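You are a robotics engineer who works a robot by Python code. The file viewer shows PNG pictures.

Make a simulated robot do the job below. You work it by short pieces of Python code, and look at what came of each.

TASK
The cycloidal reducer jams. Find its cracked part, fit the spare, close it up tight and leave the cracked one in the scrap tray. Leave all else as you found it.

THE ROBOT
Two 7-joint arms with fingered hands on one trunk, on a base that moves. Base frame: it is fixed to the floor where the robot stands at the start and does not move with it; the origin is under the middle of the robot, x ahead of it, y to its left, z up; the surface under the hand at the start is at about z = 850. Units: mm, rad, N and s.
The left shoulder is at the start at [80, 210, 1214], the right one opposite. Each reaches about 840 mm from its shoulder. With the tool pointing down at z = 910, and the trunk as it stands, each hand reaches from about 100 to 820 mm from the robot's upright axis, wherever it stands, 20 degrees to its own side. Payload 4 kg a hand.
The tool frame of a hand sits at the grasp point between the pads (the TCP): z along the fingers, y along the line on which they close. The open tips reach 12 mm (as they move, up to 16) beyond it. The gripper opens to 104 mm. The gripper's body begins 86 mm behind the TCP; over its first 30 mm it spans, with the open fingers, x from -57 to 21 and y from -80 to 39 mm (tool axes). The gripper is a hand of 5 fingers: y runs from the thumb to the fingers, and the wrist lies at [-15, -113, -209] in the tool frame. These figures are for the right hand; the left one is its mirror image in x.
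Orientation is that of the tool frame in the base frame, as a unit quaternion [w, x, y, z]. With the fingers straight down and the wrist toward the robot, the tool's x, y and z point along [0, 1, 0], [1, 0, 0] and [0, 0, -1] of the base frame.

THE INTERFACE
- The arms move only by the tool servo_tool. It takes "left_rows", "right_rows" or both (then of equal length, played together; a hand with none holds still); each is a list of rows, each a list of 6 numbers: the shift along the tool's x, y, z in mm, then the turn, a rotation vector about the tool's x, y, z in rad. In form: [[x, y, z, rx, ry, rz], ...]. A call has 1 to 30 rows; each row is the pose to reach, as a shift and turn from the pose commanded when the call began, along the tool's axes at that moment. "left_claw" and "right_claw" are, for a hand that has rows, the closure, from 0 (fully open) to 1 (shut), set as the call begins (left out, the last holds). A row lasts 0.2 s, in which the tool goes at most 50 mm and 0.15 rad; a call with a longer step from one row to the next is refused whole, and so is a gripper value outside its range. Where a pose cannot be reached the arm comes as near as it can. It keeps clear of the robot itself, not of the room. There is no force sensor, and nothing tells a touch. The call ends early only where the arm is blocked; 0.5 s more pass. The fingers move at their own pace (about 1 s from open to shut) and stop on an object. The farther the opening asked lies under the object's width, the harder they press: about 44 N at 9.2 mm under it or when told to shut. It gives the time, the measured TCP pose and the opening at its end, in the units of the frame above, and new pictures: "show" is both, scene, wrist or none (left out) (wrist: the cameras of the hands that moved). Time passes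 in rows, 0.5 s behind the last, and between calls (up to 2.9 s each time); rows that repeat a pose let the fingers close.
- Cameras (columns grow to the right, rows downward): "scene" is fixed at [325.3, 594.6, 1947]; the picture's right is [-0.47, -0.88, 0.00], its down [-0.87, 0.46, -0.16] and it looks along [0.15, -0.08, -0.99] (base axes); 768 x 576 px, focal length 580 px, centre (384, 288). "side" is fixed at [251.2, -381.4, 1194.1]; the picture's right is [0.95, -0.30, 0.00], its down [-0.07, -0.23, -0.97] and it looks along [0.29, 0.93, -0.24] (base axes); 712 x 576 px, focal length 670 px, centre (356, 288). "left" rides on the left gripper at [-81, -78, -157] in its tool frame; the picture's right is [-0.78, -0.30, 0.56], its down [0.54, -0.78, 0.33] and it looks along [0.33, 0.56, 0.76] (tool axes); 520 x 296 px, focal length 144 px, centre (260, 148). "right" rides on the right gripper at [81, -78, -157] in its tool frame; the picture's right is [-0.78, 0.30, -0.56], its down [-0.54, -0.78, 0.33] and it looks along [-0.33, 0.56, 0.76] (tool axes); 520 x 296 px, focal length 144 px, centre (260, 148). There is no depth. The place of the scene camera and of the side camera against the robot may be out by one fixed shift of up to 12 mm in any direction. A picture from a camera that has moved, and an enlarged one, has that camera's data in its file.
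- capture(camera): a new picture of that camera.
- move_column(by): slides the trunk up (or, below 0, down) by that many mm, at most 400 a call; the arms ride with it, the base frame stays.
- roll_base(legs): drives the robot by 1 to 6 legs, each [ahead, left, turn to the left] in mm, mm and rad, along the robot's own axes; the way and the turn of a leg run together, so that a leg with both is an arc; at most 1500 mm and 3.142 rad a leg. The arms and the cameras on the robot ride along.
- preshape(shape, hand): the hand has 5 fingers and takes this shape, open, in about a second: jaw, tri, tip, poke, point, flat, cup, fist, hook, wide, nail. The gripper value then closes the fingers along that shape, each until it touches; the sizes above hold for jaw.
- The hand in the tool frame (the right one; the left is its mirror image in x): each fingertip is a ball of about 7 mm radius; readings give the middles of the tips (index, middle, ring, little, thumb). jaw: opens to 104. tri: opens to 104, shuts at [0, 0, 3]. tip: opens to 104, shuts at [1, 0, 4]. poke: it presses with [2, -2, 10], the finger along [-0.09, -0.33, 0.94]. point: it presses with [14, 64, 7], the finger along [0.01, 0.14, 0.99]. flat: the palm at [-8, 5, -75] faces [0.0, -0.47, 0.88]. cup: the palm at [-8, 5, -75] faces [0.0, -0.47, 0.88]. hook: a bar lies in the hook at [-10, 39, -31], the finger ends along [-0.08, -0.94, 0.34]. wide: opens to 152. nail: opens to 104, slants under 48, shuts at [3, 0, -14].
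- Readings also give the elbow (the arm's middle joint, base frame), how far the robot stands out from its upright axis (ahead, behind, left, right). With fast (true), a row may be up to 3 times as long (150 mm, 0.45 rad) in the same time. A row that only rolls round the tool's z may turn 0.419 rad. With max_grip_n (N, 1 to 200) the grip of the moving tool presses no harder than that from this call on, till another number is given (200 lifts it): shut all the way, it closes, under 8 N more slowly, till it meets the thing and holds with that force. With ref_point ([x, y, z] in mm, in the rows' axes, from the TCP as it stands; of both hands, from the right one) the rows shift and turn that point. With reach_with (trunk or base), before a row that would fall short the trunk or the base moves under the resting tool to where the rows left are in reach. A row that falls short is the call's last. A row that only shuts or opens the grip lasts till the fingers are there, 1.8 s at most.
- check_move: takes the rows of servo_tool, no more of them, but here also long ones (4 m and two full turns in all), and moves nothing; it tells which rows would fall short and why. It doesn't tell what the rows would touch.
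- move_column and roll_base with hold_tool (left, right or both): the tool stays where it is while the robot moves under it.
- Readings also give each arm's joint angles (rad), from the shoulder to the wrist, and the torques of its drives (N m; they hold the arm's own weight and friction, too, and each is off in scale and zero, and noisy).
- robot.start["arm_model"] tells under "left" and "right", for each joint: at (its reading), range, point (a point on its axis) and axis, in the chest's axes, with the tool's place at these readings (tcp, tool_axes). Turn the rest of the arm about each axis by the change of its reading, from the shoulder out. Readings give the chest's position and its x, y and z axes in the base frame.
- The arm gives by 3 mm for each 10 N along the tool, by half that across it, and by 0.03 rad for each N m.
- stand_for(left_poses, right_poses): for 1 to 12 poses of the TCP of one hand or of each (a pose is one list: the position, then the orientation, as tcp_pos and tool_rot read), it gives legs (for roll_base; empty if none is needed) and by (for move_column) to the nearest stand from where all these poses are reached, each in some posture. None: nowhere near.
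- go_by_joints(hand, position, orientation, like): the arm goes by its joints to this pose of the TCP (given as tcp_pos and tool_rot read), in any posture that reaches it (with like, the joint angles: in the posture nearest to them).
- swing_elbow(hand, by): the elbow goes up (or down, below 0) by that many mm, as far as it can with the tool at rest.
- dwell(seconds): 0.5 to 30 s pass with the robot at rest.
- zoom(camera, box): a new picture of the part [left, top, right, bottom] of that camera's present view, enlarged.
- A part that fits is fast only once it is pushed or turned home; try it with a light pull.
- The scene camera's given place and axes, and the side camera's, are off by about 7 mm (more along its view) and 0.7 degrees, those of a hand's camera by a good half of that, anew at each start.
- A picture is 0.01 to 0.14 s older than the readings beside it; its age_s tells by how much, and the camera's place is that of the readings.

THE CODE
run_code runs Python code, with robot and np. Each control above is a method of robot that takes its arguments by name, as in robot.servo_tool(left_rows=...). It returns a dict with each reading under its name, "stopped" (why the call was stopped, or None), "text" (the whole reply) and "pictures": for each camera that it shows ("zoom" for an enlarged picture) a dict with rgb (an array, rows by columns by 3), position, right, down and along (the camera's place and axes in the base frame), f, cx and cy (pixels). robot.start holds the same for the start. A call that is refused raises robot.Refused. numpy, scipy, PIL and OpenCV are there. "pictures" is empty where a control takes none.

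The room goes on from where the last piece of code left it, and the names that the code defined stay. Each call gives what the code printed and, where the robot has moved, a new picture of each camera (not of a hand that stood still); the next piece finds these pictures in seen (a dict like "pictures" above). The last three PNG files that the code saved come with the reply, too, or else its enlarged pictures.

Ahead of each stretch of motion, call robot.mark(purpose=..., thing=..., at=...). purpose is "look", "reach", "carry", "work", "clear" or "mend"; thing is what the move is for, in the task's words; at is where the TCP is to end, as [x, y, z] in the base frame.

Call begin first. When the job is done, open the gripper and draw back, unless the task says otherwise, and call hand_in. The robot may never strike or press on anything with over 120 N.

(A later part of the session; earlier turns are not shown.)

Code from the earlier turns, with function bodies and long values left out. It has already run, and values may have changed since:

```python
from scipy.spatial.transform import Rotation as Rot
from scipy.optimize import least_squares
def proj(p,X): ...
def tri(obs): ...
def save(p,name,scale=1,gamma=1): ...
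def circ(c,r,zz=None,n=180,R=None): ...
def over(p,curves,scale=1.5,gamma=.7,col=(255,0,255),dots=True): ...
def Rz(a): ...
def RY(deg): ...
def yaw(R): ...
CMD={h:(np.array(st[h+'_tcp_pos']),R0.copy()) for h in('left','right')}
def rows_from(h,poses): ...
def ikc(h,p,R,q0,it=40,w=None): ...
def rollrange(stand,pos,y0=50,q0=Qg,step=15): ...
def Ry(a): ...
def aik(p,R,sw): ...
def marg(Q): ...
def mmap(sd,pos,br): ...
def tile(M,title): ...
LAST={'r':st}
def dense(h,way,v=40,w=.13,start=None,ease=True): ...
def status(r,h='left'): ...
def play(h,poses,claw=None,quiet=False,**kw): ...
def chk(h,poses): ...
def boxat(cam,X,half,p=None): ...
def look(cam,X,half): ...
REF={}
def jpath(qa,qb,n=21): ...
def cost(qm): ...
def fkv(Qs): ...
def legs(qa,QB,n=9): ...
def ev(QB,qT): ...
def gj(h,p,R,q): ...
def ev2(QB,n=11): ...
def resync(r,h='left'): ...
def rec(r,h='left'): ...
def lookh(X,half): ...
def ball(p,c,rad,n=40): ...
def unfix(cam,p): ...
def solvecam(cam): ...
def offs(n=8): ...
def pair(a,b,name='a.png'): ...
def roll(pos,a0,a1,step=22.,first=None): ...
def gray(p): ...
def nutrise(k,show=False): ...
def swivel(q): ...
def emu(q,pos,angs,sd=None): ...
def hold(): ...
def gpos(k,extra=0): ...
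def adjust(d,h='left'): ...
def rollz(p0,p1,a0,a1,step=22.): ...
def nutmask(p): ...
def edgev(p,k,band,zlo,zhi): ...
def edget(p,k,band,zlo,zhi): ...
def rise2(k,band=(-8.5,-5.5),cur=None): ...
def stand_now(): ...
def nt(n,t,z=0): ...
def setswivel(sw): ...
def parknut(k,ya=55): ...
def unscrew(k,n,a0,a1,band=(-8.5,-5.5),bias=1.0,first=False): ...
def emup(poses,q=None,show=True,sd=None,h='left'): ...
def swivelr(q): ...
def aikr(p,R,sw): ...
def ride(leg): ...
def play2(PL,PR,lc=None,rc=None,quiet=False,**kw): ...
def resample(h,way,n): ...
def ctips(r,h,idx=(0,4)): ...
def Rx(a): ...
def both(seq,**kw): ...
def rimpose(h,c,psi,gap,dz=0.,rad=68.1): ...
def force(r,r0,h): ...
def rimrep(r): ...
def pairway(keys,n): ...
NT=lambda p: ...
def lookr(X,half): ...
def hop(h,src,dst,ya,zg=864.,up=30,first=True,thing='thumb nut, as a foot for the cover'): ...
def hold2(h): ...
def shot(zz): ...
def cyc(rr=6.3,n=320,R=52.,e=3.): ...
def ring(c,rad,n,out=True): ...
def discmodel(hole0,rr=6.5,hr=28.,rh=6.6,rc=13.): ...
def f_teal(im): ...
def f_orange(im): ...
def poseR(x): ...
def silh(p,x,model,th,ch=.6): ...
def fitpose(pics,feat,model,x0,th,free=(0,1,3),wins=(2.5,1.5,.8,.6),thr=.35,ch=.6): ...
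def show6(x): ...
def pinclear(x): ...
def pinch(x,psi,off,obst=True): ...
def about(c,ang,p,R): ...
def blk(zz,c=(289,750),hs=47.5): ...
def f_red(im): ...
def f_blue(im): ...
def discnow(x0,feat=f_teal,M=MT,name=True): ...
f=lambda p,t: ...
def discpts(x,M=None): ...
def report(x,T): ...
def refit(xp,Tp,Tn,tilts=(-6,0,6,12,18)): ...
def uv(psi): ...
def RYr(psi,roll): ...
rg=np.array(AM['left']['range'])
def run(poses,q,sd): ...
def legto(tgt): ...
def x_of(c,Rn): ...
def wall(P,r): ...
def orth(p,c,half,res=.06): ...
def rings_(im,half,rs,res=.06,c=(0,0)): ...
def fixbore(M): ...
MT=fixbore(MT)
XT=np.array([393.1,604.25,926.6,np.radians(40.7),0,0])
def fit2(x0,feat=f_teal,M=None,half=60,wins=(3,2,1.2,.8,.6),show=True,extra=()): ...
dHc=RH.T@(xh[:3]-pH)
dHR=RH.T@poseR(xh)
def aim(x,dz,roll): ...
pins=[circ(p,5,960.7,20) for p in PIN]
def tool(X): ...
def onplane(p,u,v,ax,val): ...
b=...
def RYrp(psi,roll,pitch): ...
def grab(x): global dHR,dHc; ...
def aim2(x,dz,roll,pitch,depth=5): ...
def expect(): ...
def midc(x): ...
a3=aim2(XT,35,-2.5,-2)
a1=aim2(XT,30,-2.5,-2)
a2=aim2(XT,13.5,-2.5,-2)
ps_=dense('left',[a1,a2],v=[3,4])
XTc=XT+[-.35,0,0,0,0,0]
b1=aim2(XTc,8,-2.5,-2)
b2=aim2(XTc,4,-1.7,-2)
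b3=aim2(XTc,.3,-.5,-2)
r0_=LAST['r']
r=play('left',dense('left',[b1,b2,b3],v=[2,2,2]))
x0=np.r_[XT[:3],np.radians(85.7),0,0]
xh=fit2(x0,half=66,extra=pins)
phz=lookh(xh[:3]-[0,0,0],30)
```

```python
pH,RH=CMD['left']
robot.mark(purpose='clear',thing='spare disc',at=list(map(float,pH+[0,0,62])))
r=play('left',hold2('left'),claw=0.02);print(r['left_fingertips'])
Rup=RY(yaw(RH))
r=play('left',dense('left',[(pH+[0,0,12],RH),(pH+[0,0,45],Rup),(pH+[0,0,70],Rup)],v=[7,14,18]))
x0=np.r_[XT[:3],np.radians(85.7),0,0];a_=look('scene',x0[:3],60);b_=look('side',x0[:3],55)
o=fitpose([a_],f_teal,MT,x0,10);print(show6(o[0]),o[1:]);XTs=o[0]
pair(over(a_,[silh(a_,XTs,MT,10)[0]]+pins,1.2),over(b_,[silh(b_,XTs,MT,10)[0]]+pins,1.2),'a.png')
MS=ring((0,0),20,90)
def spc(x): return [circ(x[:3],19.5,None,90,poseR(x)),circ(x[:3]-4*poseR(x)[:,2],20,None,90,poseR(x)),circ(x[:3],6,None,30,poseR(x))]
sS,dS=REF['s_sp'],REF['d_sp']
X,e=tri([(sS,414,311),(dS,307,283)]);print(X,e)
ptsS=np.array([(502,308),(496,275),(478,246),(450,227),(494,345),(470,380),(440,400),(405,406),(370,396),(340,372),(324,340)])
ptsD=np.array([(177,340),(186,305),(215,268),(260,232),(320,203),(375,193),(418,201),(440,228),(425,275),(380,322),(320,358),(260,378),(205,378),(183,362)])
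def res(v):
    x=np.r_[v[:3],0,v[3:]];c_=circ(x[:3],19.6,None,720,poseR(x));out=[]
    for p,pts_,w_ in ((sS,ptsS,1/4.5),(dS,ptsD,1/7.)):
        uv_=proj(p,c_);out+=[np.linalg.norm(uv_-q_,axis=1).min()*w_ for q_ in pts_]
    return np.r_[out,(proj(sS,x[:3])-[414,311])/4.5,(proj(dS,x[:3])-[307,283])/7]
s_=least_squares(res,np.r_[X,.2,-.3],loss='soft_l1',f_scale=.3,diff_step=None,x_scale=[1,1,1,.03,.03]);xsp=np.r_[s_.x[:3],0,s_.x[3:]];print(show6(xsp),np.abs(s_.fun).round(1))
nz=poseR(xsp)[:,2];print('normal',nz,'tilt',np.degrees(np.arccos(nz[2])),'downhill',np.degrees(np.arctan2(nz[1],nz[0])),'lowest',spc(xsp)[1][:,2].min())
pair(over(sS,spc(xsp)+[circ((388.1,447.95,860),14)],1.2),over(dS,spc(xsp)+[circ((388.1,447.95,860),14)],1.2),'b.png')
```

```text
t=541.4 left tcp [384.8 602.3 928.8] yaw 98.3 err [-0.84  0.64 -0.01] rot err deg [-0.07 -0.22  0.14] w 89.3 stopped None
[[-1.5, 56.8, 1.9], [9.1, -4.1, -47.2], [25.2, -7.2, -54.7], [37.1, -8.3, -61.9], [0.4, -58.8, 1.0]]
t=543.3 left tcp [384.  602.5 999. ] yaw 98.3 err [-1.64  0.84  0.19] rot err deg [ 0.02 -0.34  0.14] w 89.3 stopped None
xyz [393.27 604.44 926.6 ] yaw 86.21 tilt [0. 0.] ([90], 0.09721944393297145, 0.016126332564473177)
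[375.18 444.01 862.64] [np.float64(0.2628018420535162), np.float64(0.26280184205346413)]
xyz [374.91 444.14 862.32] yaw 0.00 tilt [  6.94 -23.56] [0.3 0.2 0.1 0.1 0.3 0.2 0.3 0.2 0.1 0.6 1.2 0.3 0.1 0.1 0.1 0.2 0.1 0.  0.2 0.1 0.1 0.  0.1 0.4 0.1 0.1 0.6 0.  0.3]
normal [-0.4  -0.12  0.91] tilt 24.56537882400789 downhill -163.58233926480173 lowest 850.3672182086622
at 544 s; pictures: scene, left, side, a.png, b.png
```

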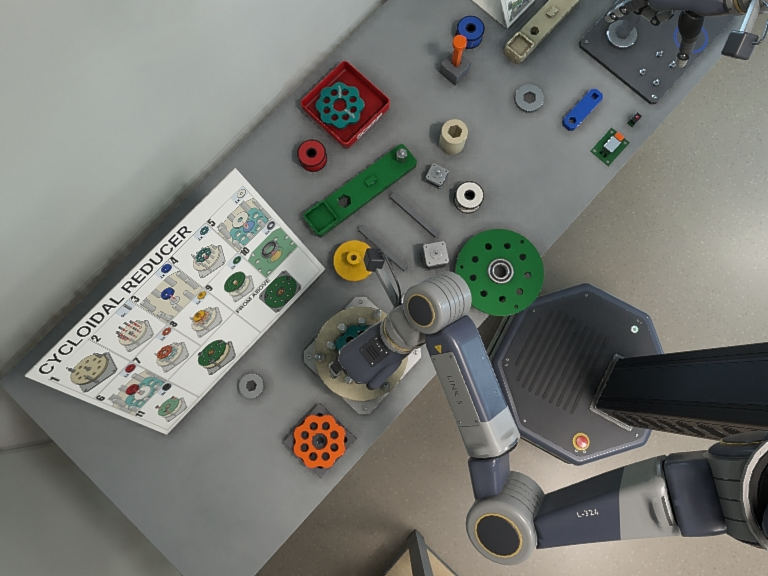

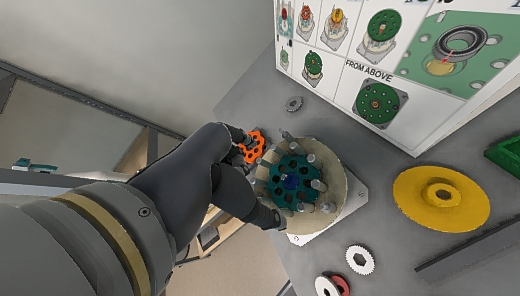

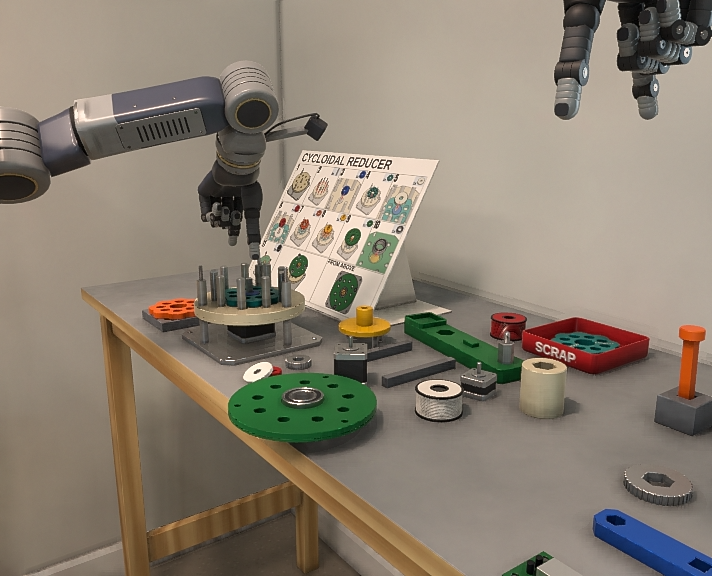

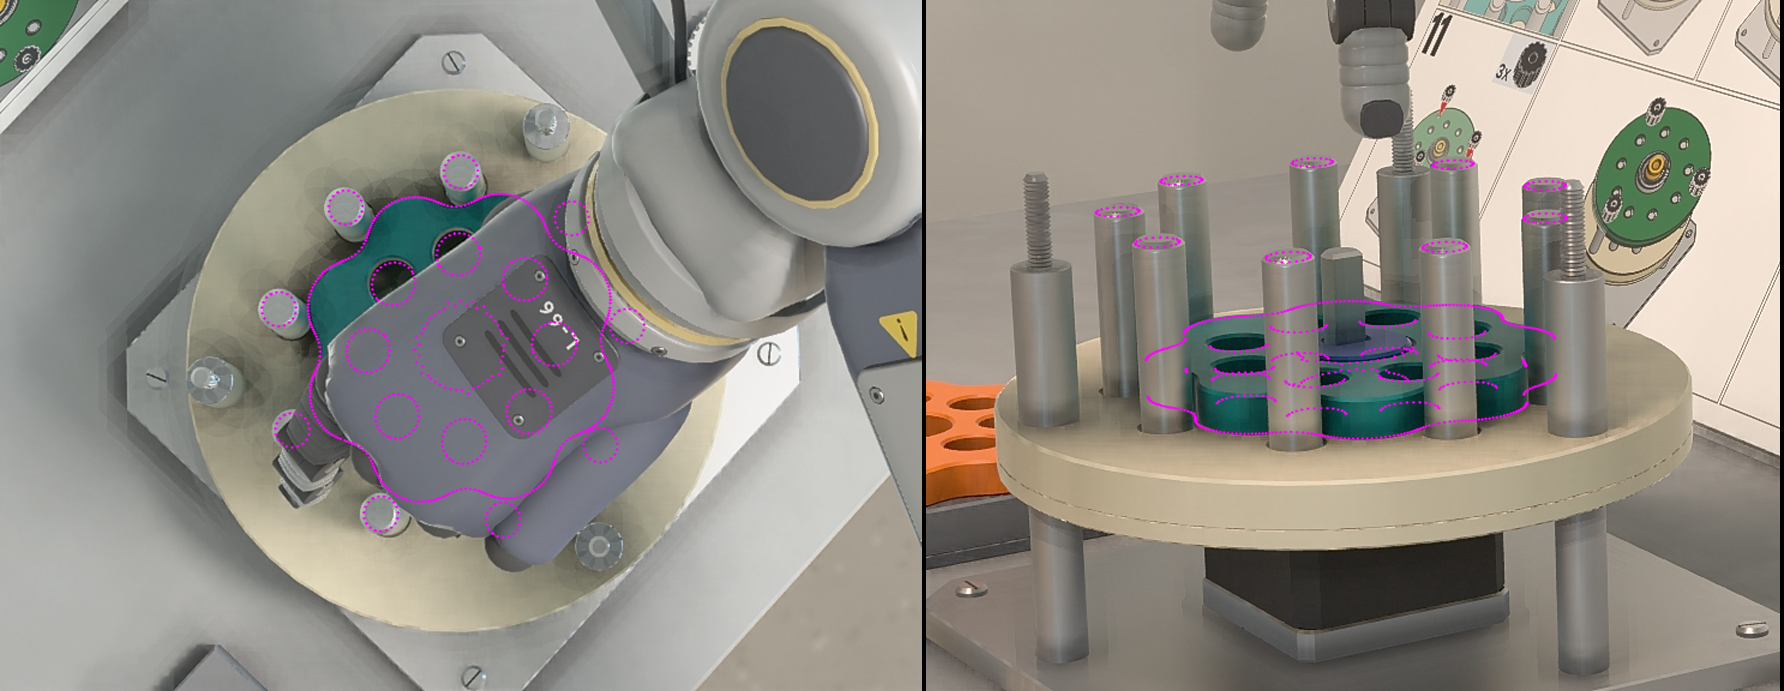

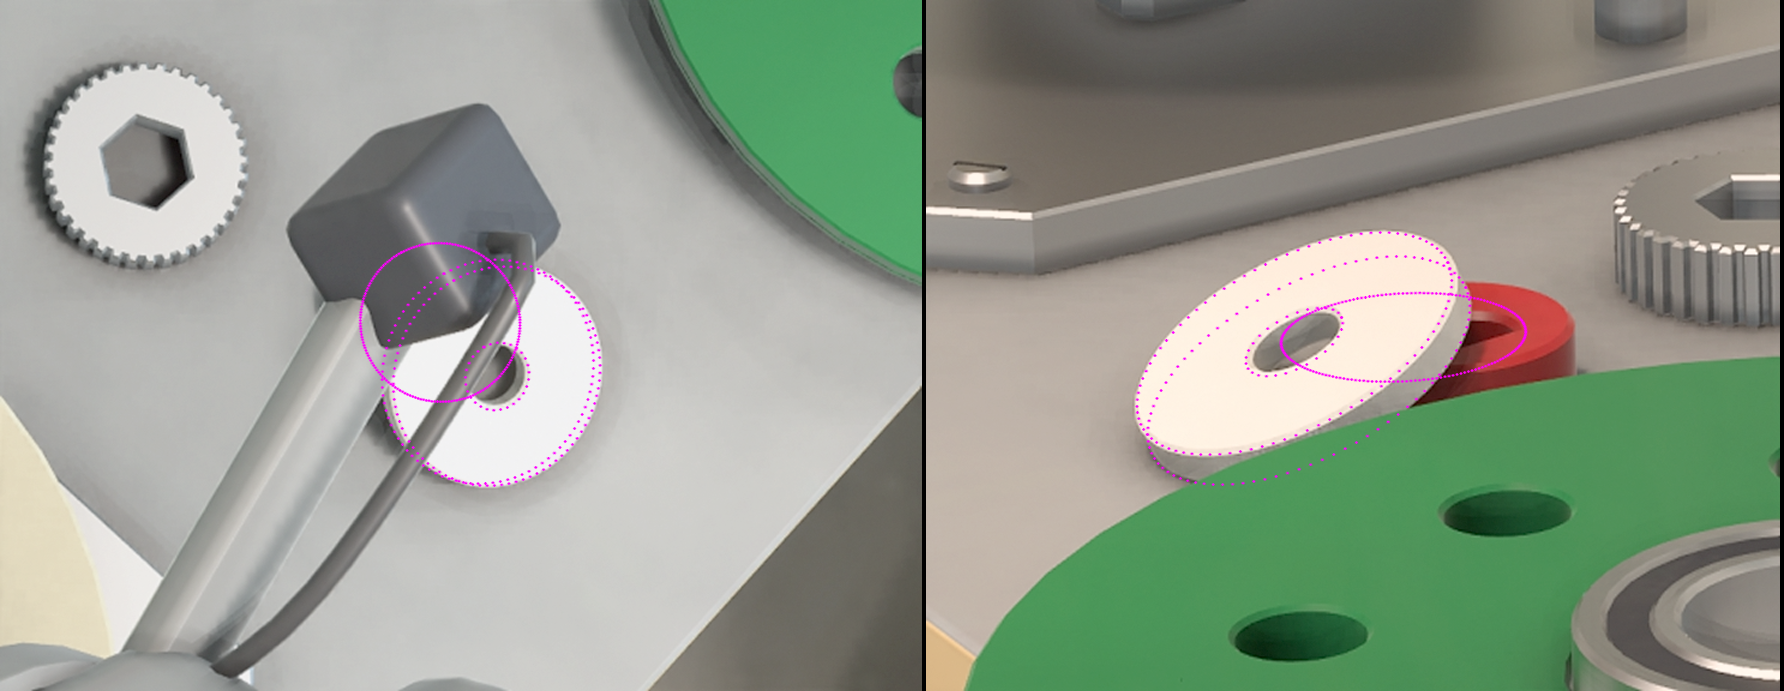

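```python
q=np.array(LAST['r']['left_joint angles']);sd0=stand_now();pH,RH=CMD['left']
mid=xsp[:3]-2*nz
for fr in (1,.5):
  Qt=Rot.from_rotvec(fr*np.r_[xsp[4:],0]).as_matrix()
  for psi in (106,96,86,76,-44,-54,-64,-74):
    R=Qt@RY(psi);tp=mid-3.3*R[:,2]
    way=[((385,500,1000),RY((psi+98)/2 if psi>0 else 20)),(tp-90*R[:,2],R),(tp,R)]
    m,q2=run(dense('left',way,v=50,w=.2),q,sd0);mm=np.minimum(q2-rg[:,0],rg[:,1]-q2)
    print(fr,psi,'%.2f'%m,q2.round(2),'j',mm.argmin()+1,'sw',int(swivel(q2)),'balls z',(mid+28*R[:,1])[2].round(1),(mid-28*R[:,1])[2].round(1))
```

```text
1 106 0.01 [ 0.63  0.85 -2.02  1.66  0.13 -1.7   2.78] j 7 sw 68 balls z 860.6 860.4
1 96 0.00 [ 0.79  0.72 -2.04  1.69 -0.13 -1.65  2.52] j 6 sw 57 balls z 862.6 858.4
1 86 0.00 [ 0.92  0.67 -2.11  1.72 -0.29 -1.55  2.35] j 3 sw 54 balls z 864.6 856.4
1 76 0.04 [ 1.05  0.65 -2.2   1.74 -0.42 -1.42  2.2 ] j 3 sw 52 balls z 866.4 854.6
1 -44 0.18 [ 1.28  1.   -2.1   1.58  1.86 -0.4  -1.6 ] j 3 sw 83 balls z 866.2 854.8
1 -54 0.18 [ 1.23  1.01 -2.04  1.54  1.84 -0.55 -1.7 ] j 3 sw 82 balls z 864.4 856.6
1 -64 0.18 [ 1.18  1.01 -1.98  1.51  1.81 -0.67 -1.79] j 3 sw 81 balls z 862.4 858.6
1 -74 0.18 [ 1.11  1.03 -1.93  1.48  1.79 -0.79 -1.88] j 3 sw 81 balls z 860.4 860.6
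0.5 106 0.00 [ 0.53  0.89 -1.87  1.57  0.35 -1.77  2.59] j 6 sw 69 balls z 860.5 860.5
0.5 96 0.00 [ 0.62  0.83 -1.9   1.63  0.17 -1.73  2.41] j 6 sw 64 balls z 861.6 859.4
0.5 86 0.00 [ 0.78  0.68 -1.89  1.68 -0.08 -1.65  2.12] j 6 sw 53 balls z 862.6 858.4
0.5 76 0.05 [ 0.9   0.67 -1.98  1.73 -0.16 -1.53  1.97] j 6 sw 52 balls z 863.5 857.5
0.5 -44 0.18 [ 1.17  0.98 -1.94  1.53  1.62 -0.66 -1.24] j 3 sw 77 balls z 863.4 857.6
0.5 -54 0.18 [ 1.11  0.98 -1.87  1.47  1.68 -0.8  -1.42] j 3 sw 76 balls z 862.5 858.5
0.5 -64 0.18 [ 1.04  0.99 -1.82  1.41  1.72 -0.92 -1.57] j 3 sw 76 balls z 861.5 859.5
0.5 -74 0.18 [ 0.96  1.02 -1.79  1.35  1.75 -1.02 -1.71] j 3 sw 77 balls z 860.5 860.5
at 544 s; pictures: none, as the robot has not moved
```

```python
def tiltR(fr,psi): return Rot.from_rotvec(fr*np.r_[xsp[4:],0]).as_matrix()@RY(psi)
res_=[]
for psi in (92,96):
  for fr in (1,.8):
    R=tiltR(fr,psi);tp=mid-3.3*R[:,2]
    for ym,f1,z2,y2 in [(a,b,c,d) for a in (60,72,84) for b in (.3,.8) for c in (35,55) for d in (6,16)]:
        way=[((372,525,995),tiltR(b*0+f1*.6,ym)),((362,470,940),tiltR(min(fr,f1+.3),ym)),(tp-z2*R[:,2],tiltR(fr,psi-y2)),(tp-14*R[:,2],R),(tp,R)] if False else [((372,525,995),tiltR(f1*.6,ym)),((362,470,940),tiltR(min(fr,f1+.3),ym)),(tp-z2*R[:,2],tiltR(fr,psi-y2)),(tp-14*R[:,2],R),(tp,R)]
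        m,q2=run(dense('left',way,v=35,w=.13),q,sd0);res_.append((round(m,2),psi,fr,ym,f1,z2,y2,q2.round(2),int(swivel(q2))))
res_.sort(key=lambda a:-a[0])
for a in res_[:8]: print(a)
print([a for a in res_ if a[1]==96][:3])
```

```text
(np.float64(0.17), 96, 1, 60, 0.8, 35, 6, array([ 1.39,  0.19, -2.08,  1.69, -0.63, -1.43,  1.99]), 14)
(np.float64(0.17), 96, 1, 60, 0.8, 35, 16, array([ 1.41,  0.19, -2.09,  1.69, -0.64, -1.42,  1.99]), 13)
(np.float64(0.17), 96, 1, 60, 0.8, 55, 16, array([ 1.42,  0.19, -2.09,  1.69, -0.64, -1.42,  1.99]), 13)
(np.float64(0.17), 96, 0.8, 60, 0.8, 35, 6, array([ 1.11,  0.19, -1.78,  1.67, -0.58, -1.51,  1.91]), 14)
(np.float64(0.17), 96, 0.8, 60, 0.8, 35, 16, array([ 1.13,  0.17, -1.79,  1.67, -0.59, -1.5 ,  1.89]), 13)
(np.float64(0.17), 96, 0.8, 60, 0.8, 55, 16, array([ 1.12,  0.17, -1.79,  1.67, -0.59, -1.5 ,  1.9 ]), 13)
(np.float64(0.16), 92, 1, 60, 0.3, 35, 6, array([ 1.23,  0.32, -2.05,  1.7 , -0.55, -1.46,  2.07]), 24)
(np.float64(0.16), 92, 1, 60, 0.3, 35, 16, array([ 1.28,  0.3 , -2.07,  1.7 , -0.57, -1.44,  2.04]), 22)
[(np.float64(0.17), 96, 1, 60, 0.8, 35, 6, array([ 1.39,  0.19, -2.08,  1.69, -0.63, -1.43,  1.99]), 14), (np.float64(0.17), 96, 1, 60, 0.8, 35, 16, array([ 1.41,  0.19, -2.09,  1.69, -0.64, -1.42,  1.99]), 13), (np.float64(0.17), 96, 1, 60, 0.8, 55, 16, array([ 1.42,  0.19, -2.09,  1.69, -0.64, -1.42,  1.99]), 13)]
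at 544 s; pictures: none, as the robot has not moved
```

```python
adjust([-1.0,.7,0],'left')
PS_=-68;RSp=tiltR(1,PS_);gSp=mid-3.3*RSp[:,2]+0.6*RSp[:,1];print(gSp)
for w1,w2 in [(((385,575,1002),40),((375,505,985),-20)),(((385,590,1002),30),((375,520,990),-30)),(((400,570,1002),50),((385,490,985),-10))]:
    way=[(w1[0],RY(w1[1])),(w2[0],tiltR(.3,w2[1])),(gSp-75*RSp[:,2]+[10,0,0],tiltR(.9,PS_+10)),(gSp-35*RSp[:,2],RSp),(gSp-16*RSp[:,2],RSp)]
    ps_=dense('left',way,v=[35,35,35,22,12],w=.14);q2=emup(ps_)
q3=emup([(gSp,RSp)],q2)
print(robot.check_move(left_rows=rows_from('left',ps_))['text'].split('\n')[0])
```

```text
[374.61 443.43 863.52]
left rows 25 ok True min margin 0.17 (j6 row 0) min|q6| 0.83 end [ 1.24  0.91 -1.85  1.56  1.63 -0.87 -1.76] sw 70 elbow [ -39.  520. 1126.]
left rows 25 ok True min margin 0.18 (j6 row 0) min|q6| 0.93 end [ 1.26  0.85 -1.8   1.56  1.56 -0.93 -1.76] sw 65 elbow [ -41.  507. 1110.]
left rows 25 ok True min margin 0.17 (j6 row 0) min|q6| 0.67 end [ 1.21  0.98 -1.91  1.56  1.7  -0.8  -1.77] sw 76 elbow [ -36.  534. 1144.]
left rows 1 ok True min margin 0.66 (j3 row 0) min|q6| 0.79 end [ 1.18  0.95 -1.9   1.5   1.71 -0.79 -1.81] sw 75 elbow [ -27.  531. 1136.]
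every row is in reach
at 546 s; pictures: scene, side
```

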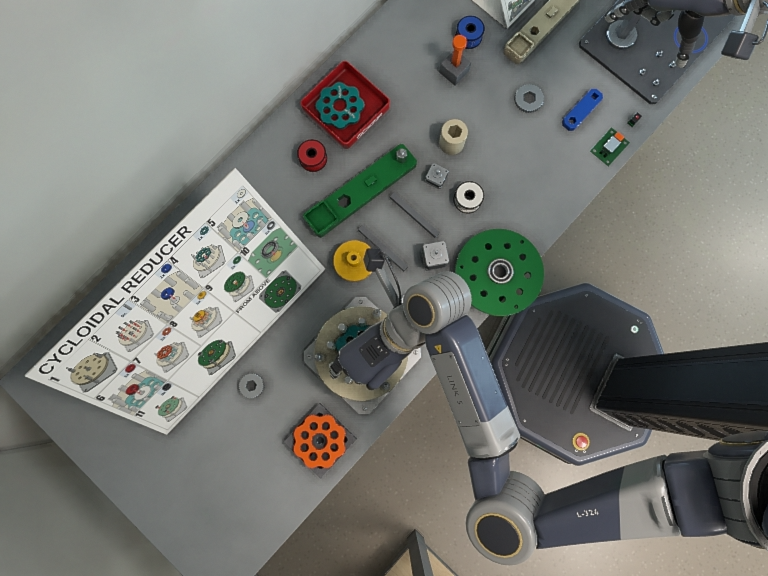

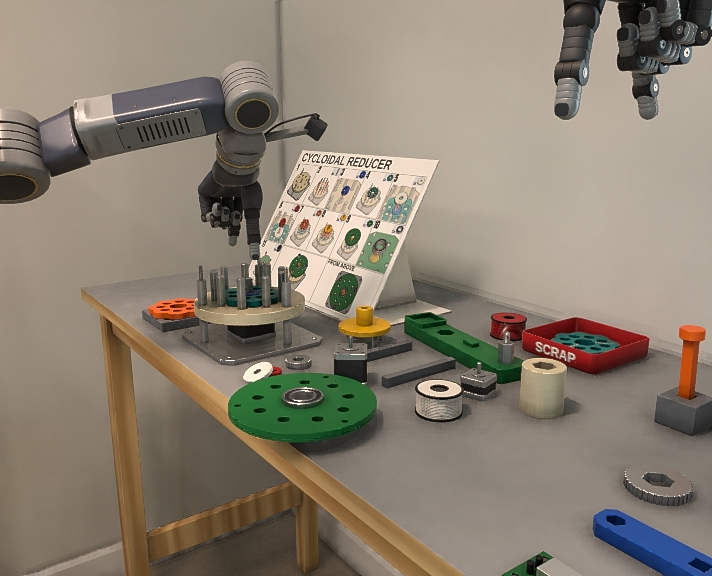

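```python
robot.mark(purpose='reach',thing='white spacer',at=list(map(float,gSp)))
r=play('left',ps_,claw=.55)
T=ctips(r,'left');print(T,r['left_fingertips'],r['left_joint angles'])
pdh=look('side',mid+[0,0,12],42);phz=lookh(mid+8*nz,40);ps=look('scene',mid,40)
save(over(pdh,[ball(pdh,t,7) for t in T]+spc(xsp),1.4),'a.png');pair(over(phz,[ball(phz,t,7) for t in T]+spc(xsp),2),over(ps,[ball(ps,t,7) for t in T]+spc(xsp),1),'b.png')
```

```text
t=551.2 left tcp [369.3 441.3 877.1] yaw -68.2 err [ 1.07 -0.25 -0.97] rot err deg [ 0.04 -0.01  0.31] w 46.4 stopped None
[[381.14 414.55 874.86]
 [358.14 470.52 873.65]] [[0.1, 29.7, 4.9], [9.1, -4.1, -47.2], [25.2, -7.0, -56.1], [37.1, -8.3, -61.9], [-0.2, -30.8, 3.4]] [1.203, 0.986, -1.909, 1.562, 1.7, -0.782, -1.754]
at 552 s; pictures: scene, left, side, a.png, b.png
```

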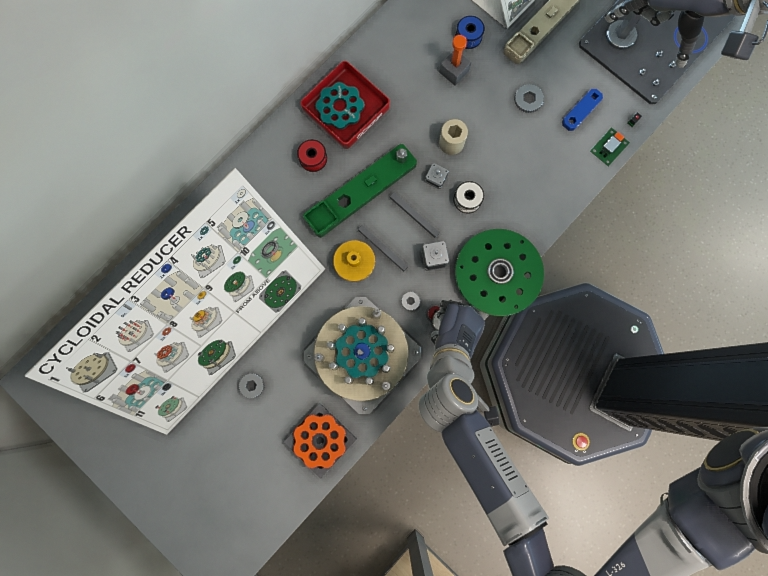

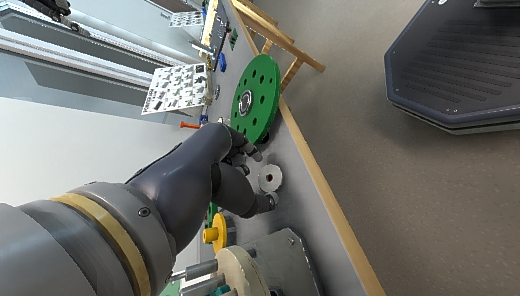

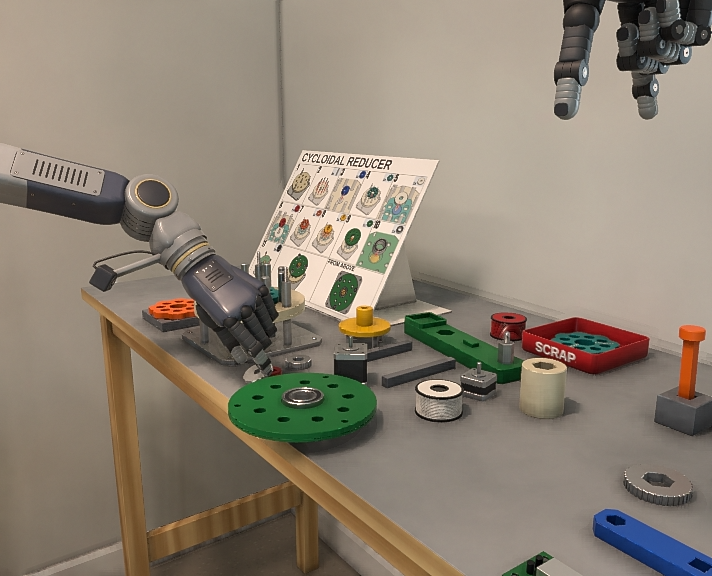

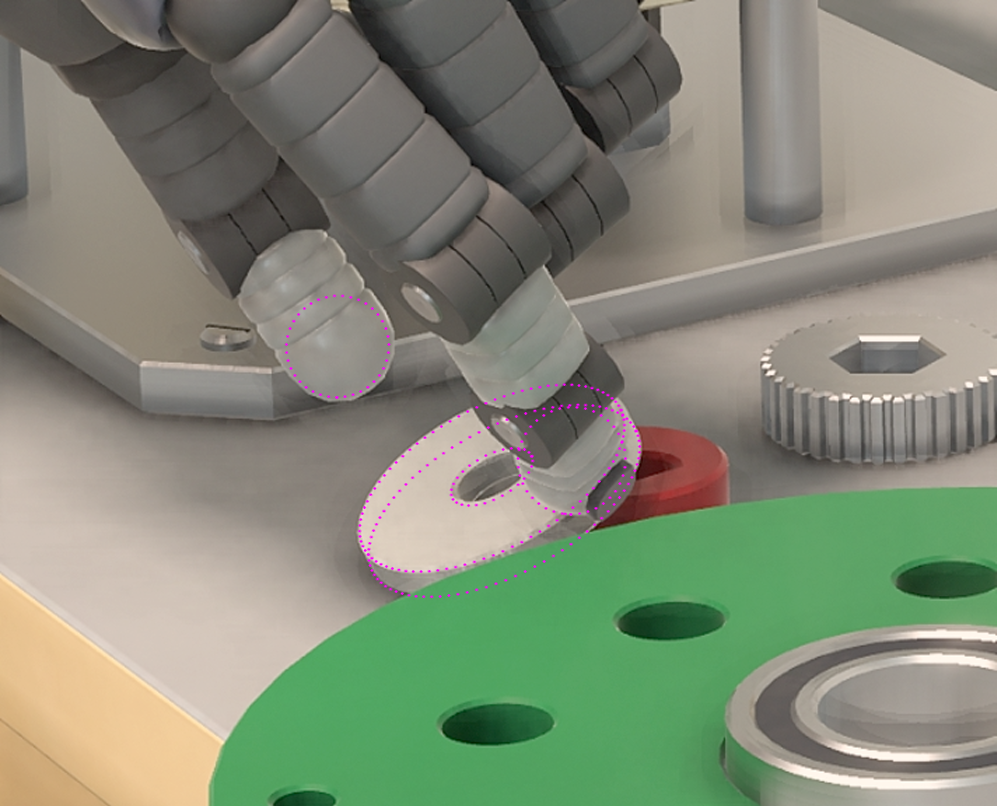

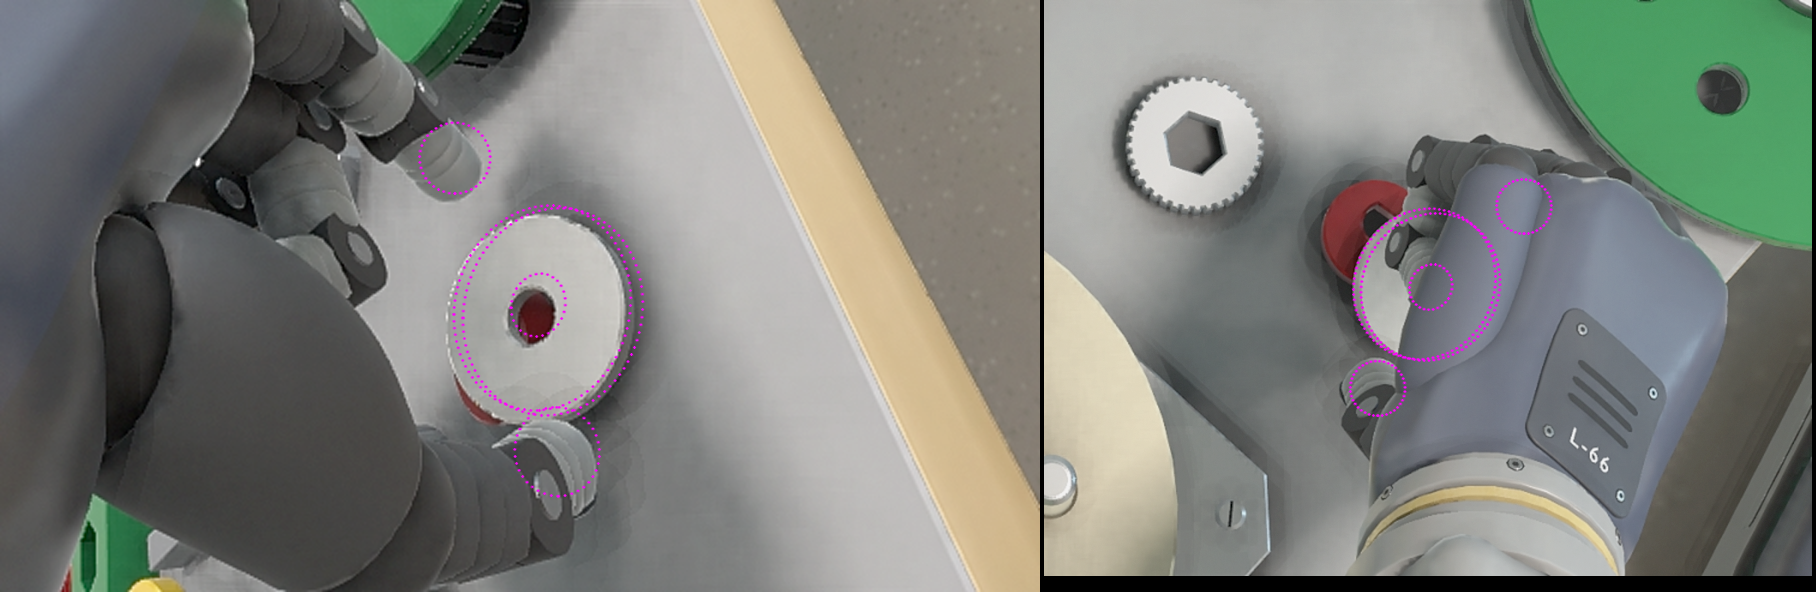

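```python
gSp=gSp-.5*RSp[:,2]-.4*RSp[:,0]
r=play('left',dense('left',[(gSp-4*RSp[:,2],RSp),(gSp,RSp)],v=[7,4]),quiet=True)
robot.mark(purpose='carry',thing='white spacer',at=[391.9,606.9,938.])
r=play('left',hold2('left'),claw=.67,max_grip_n=3);print(r['left_fingertips'])
r=play('left',dense('left',[(gSp-6*RSp[:,2],RSp),(gSp-24*RSp[:,2]+[0,0,6],RSp)],v=[4,9]))
T=ctips(r,'left');print(T,r['left_fingertips'])
xe=xsp.copy();xe[:3]+=CMD['left'][0]-gSp
pdh=look('side',xe[:3],36);phz=lookh(xe[:3],36)
save(over(pdh,[ball(pdh,t,7) for t in T]+spc(xe),1.4),'a.png');save(over(phz,[ball(phz,t,7) for t in T]+spc(xe),2),'b.png')
```

```text
t=556.0 left tcp [376.1 444.1 863.6] yaw -68.2 err [ 2.03  0.87 -0.21] rot err deg [ 0.05 -0.04  0.33] w 37.6 stopped None
[[-0.8, 23.5, 3.3], [8.4, -3.4, -51.7], [24.9, -7.1, -58.7], [35.5, -8.2, -65.8], [0.4, -27.2, 3.8]]
t=557.9 left tcp [364.6 441.3 890.7] yaw -68.1 err [ 0.1   0.89 -0.94] rot err deg [-0.09 -0.06  0.41] w 37.2 stopped None
[[375.38 418.46 889.28]
 [355.81 466.72 887.6 ]] [[0.5, 24.3, 3.9], [8.2, -4.0, -52.6], [25.0, -6.2, -60.2], [37.5, -6.7, -66.1], [0.2, -27.8, 3.3]]
at 558 s; pictures: scene, left, side, a.png, b.png
```

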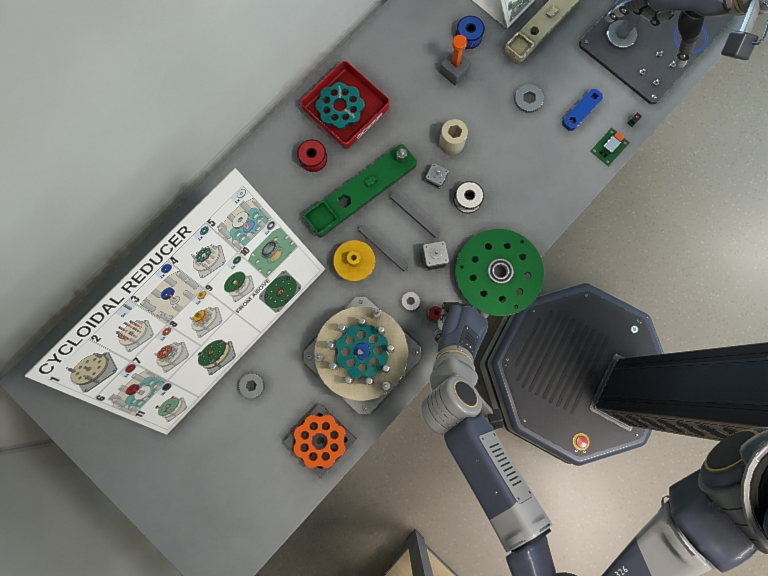

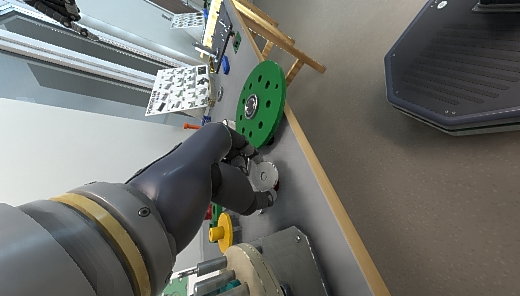

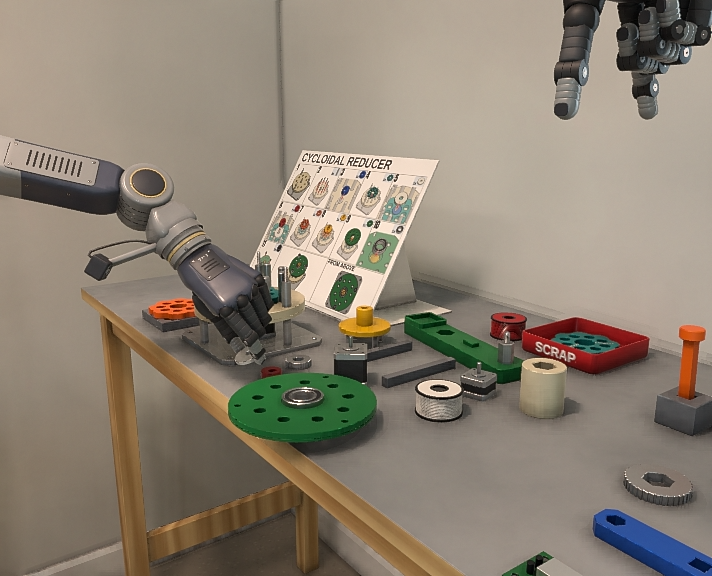

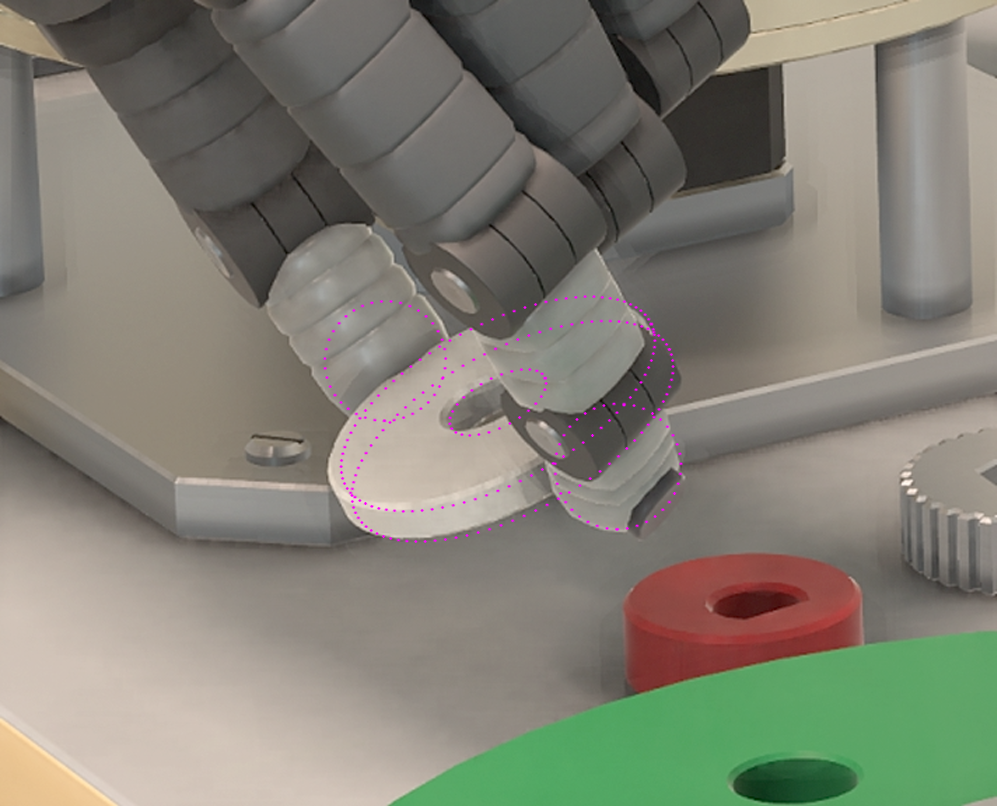

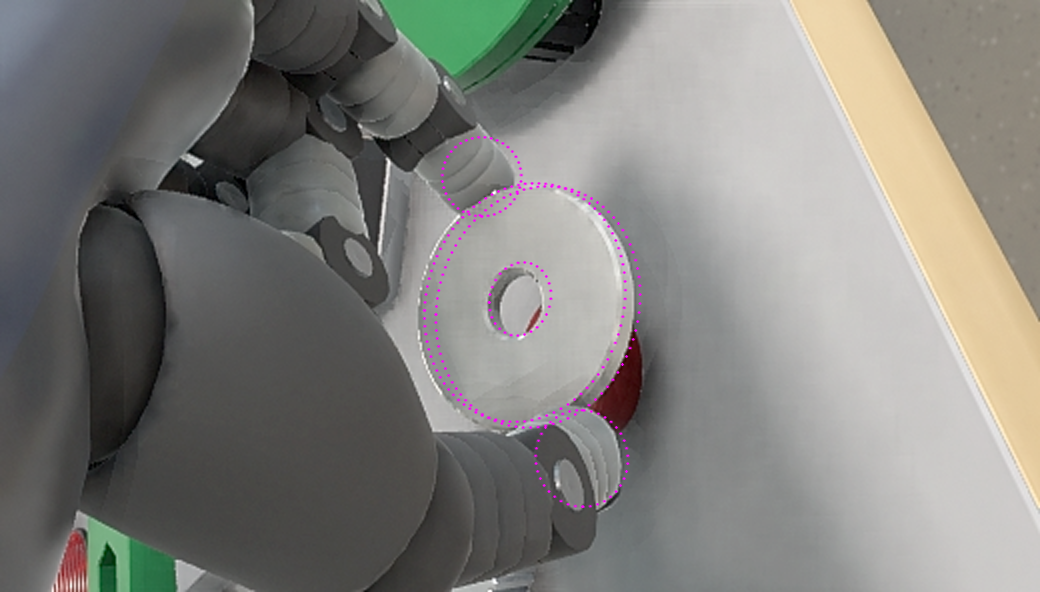

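```python
pH,RH=CMD['left'];sHc=RH.T@(xe[:3]+[-1,0,0]-pH);print(sHc)
SHAFT=np.array([391.9,606.9,949.]);RS2=RY(18)
gS2=SHAFT+[0,0,8.5]-RS2@sHc;print(gS2)
way=[((358,450,945),tiltR(.7,-55)),((365,500,995),tiltR(.25,-28)),((386,585,998),RY(10)),(gS2+[0,-2,22],RS2),(gS2+[0,0,8],RS2),(gS2,RS2)]
ps_=dense('left',way,v=[22,30,30,20,10,5],w=.12);q2=emup(ps_)
r=play('left',ps_);T=ctips(r,'left');print(r['left_fingertips'])
def spshow(dx=(0,0,0),tl=(0,0),half=26):
    pH,RH=CMD['left'];x=np.r_[pH+RH@sHc+dx,0,np.radians(tl)]
    cur=spc(x)+[circ(SHAFT,4.3,None,30),circ(SHAFT-[0,0,.7],5,None,30)]
    pdh=look('side',x[:3]-[0,0,5],half);phz=lookh(x[:3]-[0,0,4],half+4)
    save(over(pdh,cur,1.5),'a.png');save(over(phz,cur,2.2),'b.png');return pdh,phz
pdh,phz=spshow()
```

```text
[-0.44 -0.97  1.4 ]
[392.68 607.62 958.9 ]
left rows 18 ok True min margin 0.63 (j1 row 2) min|q6| 0.64 end [ 1.07  1.39 -1.88  1.51  1.17 -0.64  0.37] sw 95 elbow [  -7.  582. 1257.]
t=564.3 left tcp [393.7 608.6 958.5] yaw 18.1 err [ 1.02  0.98 -0.4 ] rot err deg [ 0.14 -0.39  0.14] w 37.1 stopped None
[[0.5, 24.3, 3.9], [8.2, -4.0, -52.6], [25.0, -6.2, -60.2], [37.5, -6.7, -66.1], [0.3, -25.8, 2.5]]
at 565 s; pictures: scene, left, side, a.png, b.png
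```

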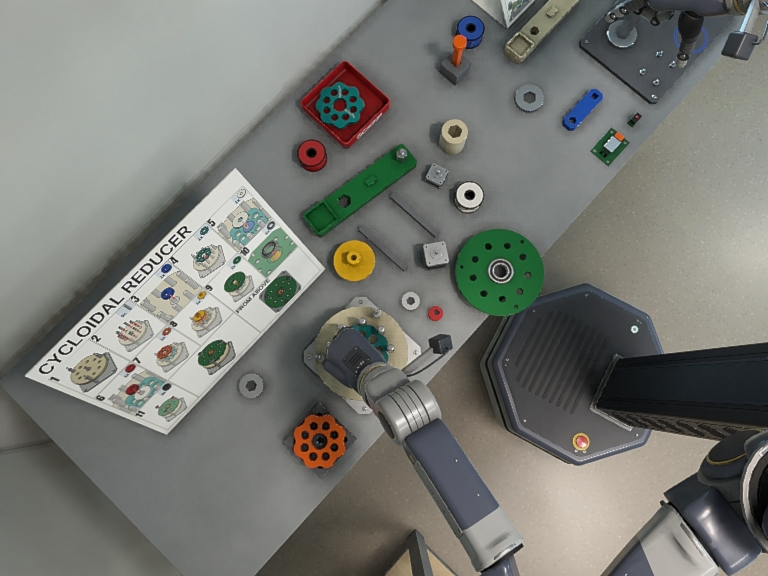

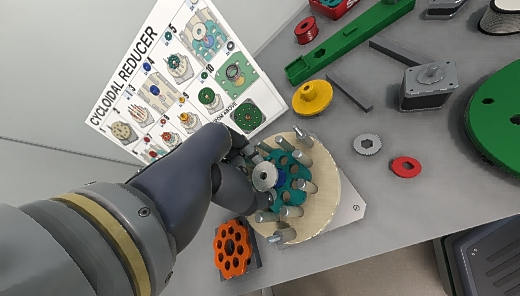

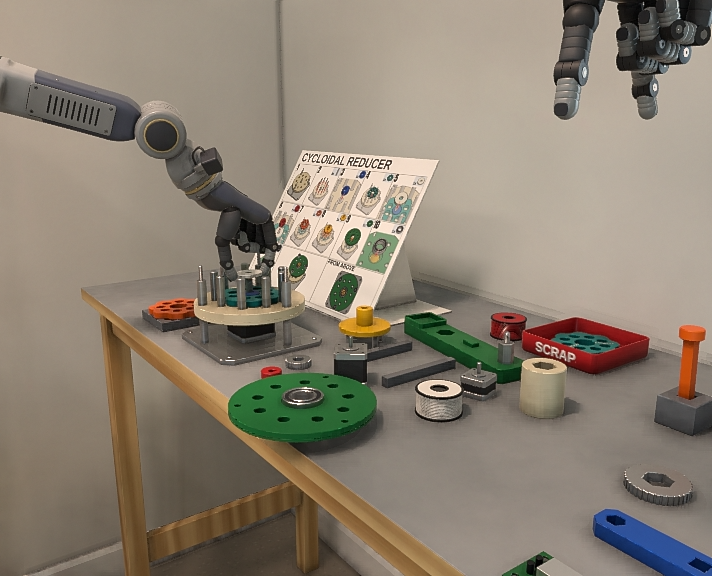

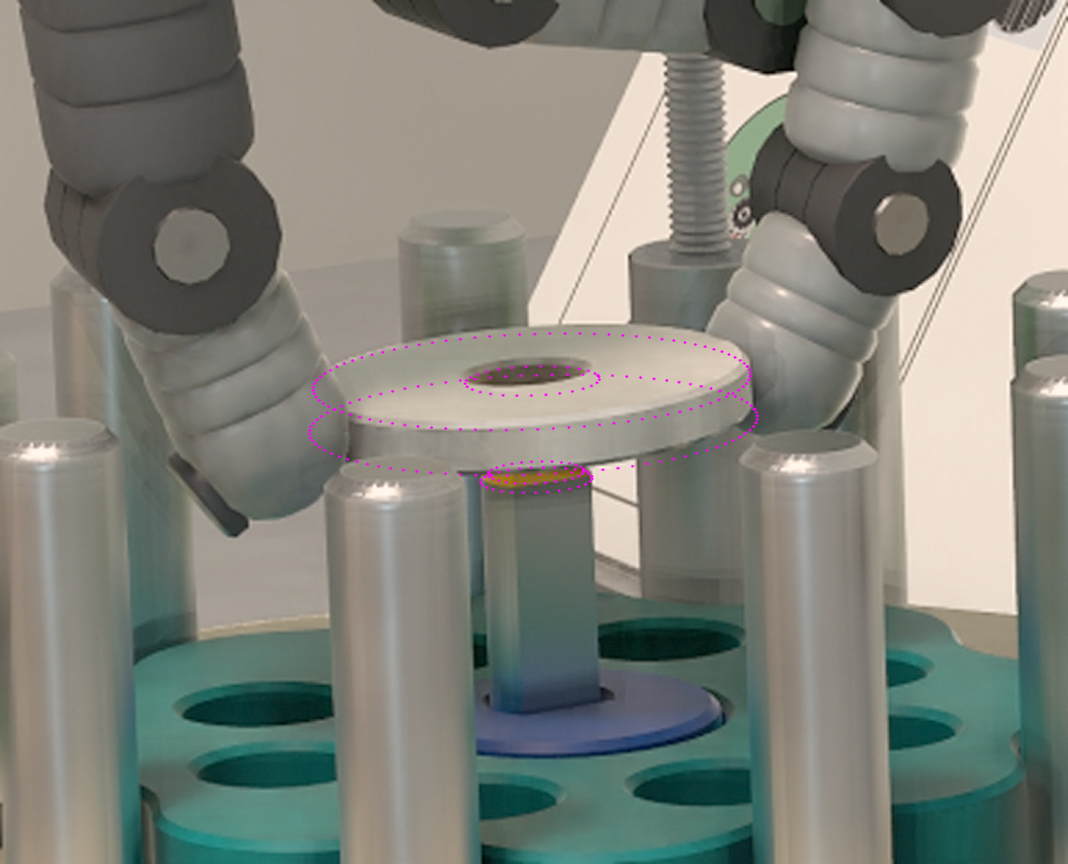

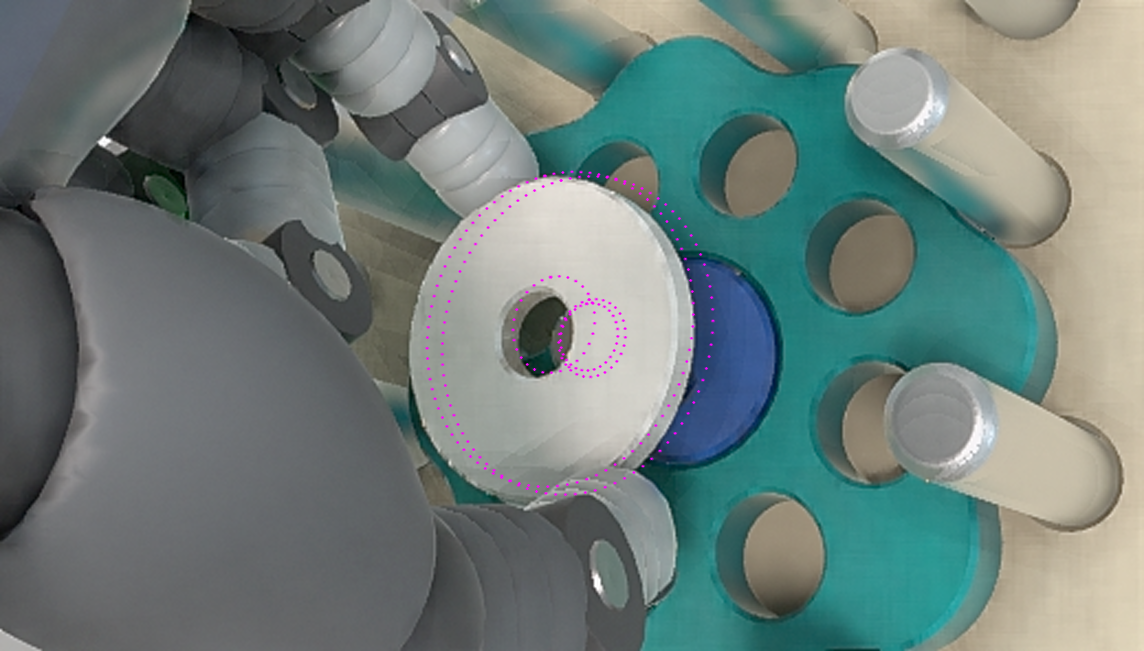

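```python
def reg(p,x=None,feat=f_teal,M=None):
    """shift a hand picture's camera so that the seated disc lies where it is"""
    x=XTs if x is None else x;M=MT if M is None else M
    o=fitpose([p],feat,M,x,10,free=(0,1),wins=(4,3,2,1.2,.8));d=o[0][:3]-x[:3];p=dict(p);p['position']=p['position']-d;print('reg',d.round(2),o[1:]);return p
ph2=reg(phz)
X,e=tri([(pdh,528/1.5,373/1.5),(ph2,537.5/2.2,332/2.2)]);print(X,e,X-SHAFT)
x=np.r_[X,0,0,0];save(over(ph2,spc(x)+[circ(SHAFT,4.3,None,30),silh(ph2,XTs,MT,10)[0]],2.2),'b.png')
sc_=look('scene',np.array([393.5,449.5,860]),20);REF['s_campark2']=sc_
save(rings_(orth(sc_,np.array([393.5,449.5,860]),17),17,(14,)),'a.png')
```

```text
reg [-0.7   0.99  0.  ] ([170], 0.3130205540188544, 0.22032901830746407)
[391.76 607.94 958.04] [np.float64(0.08629765130779682), np.float64(0.08629765130759526)] [-0.14  1.04  9.04]
at 567 s; pictures: b.png, a.png
```

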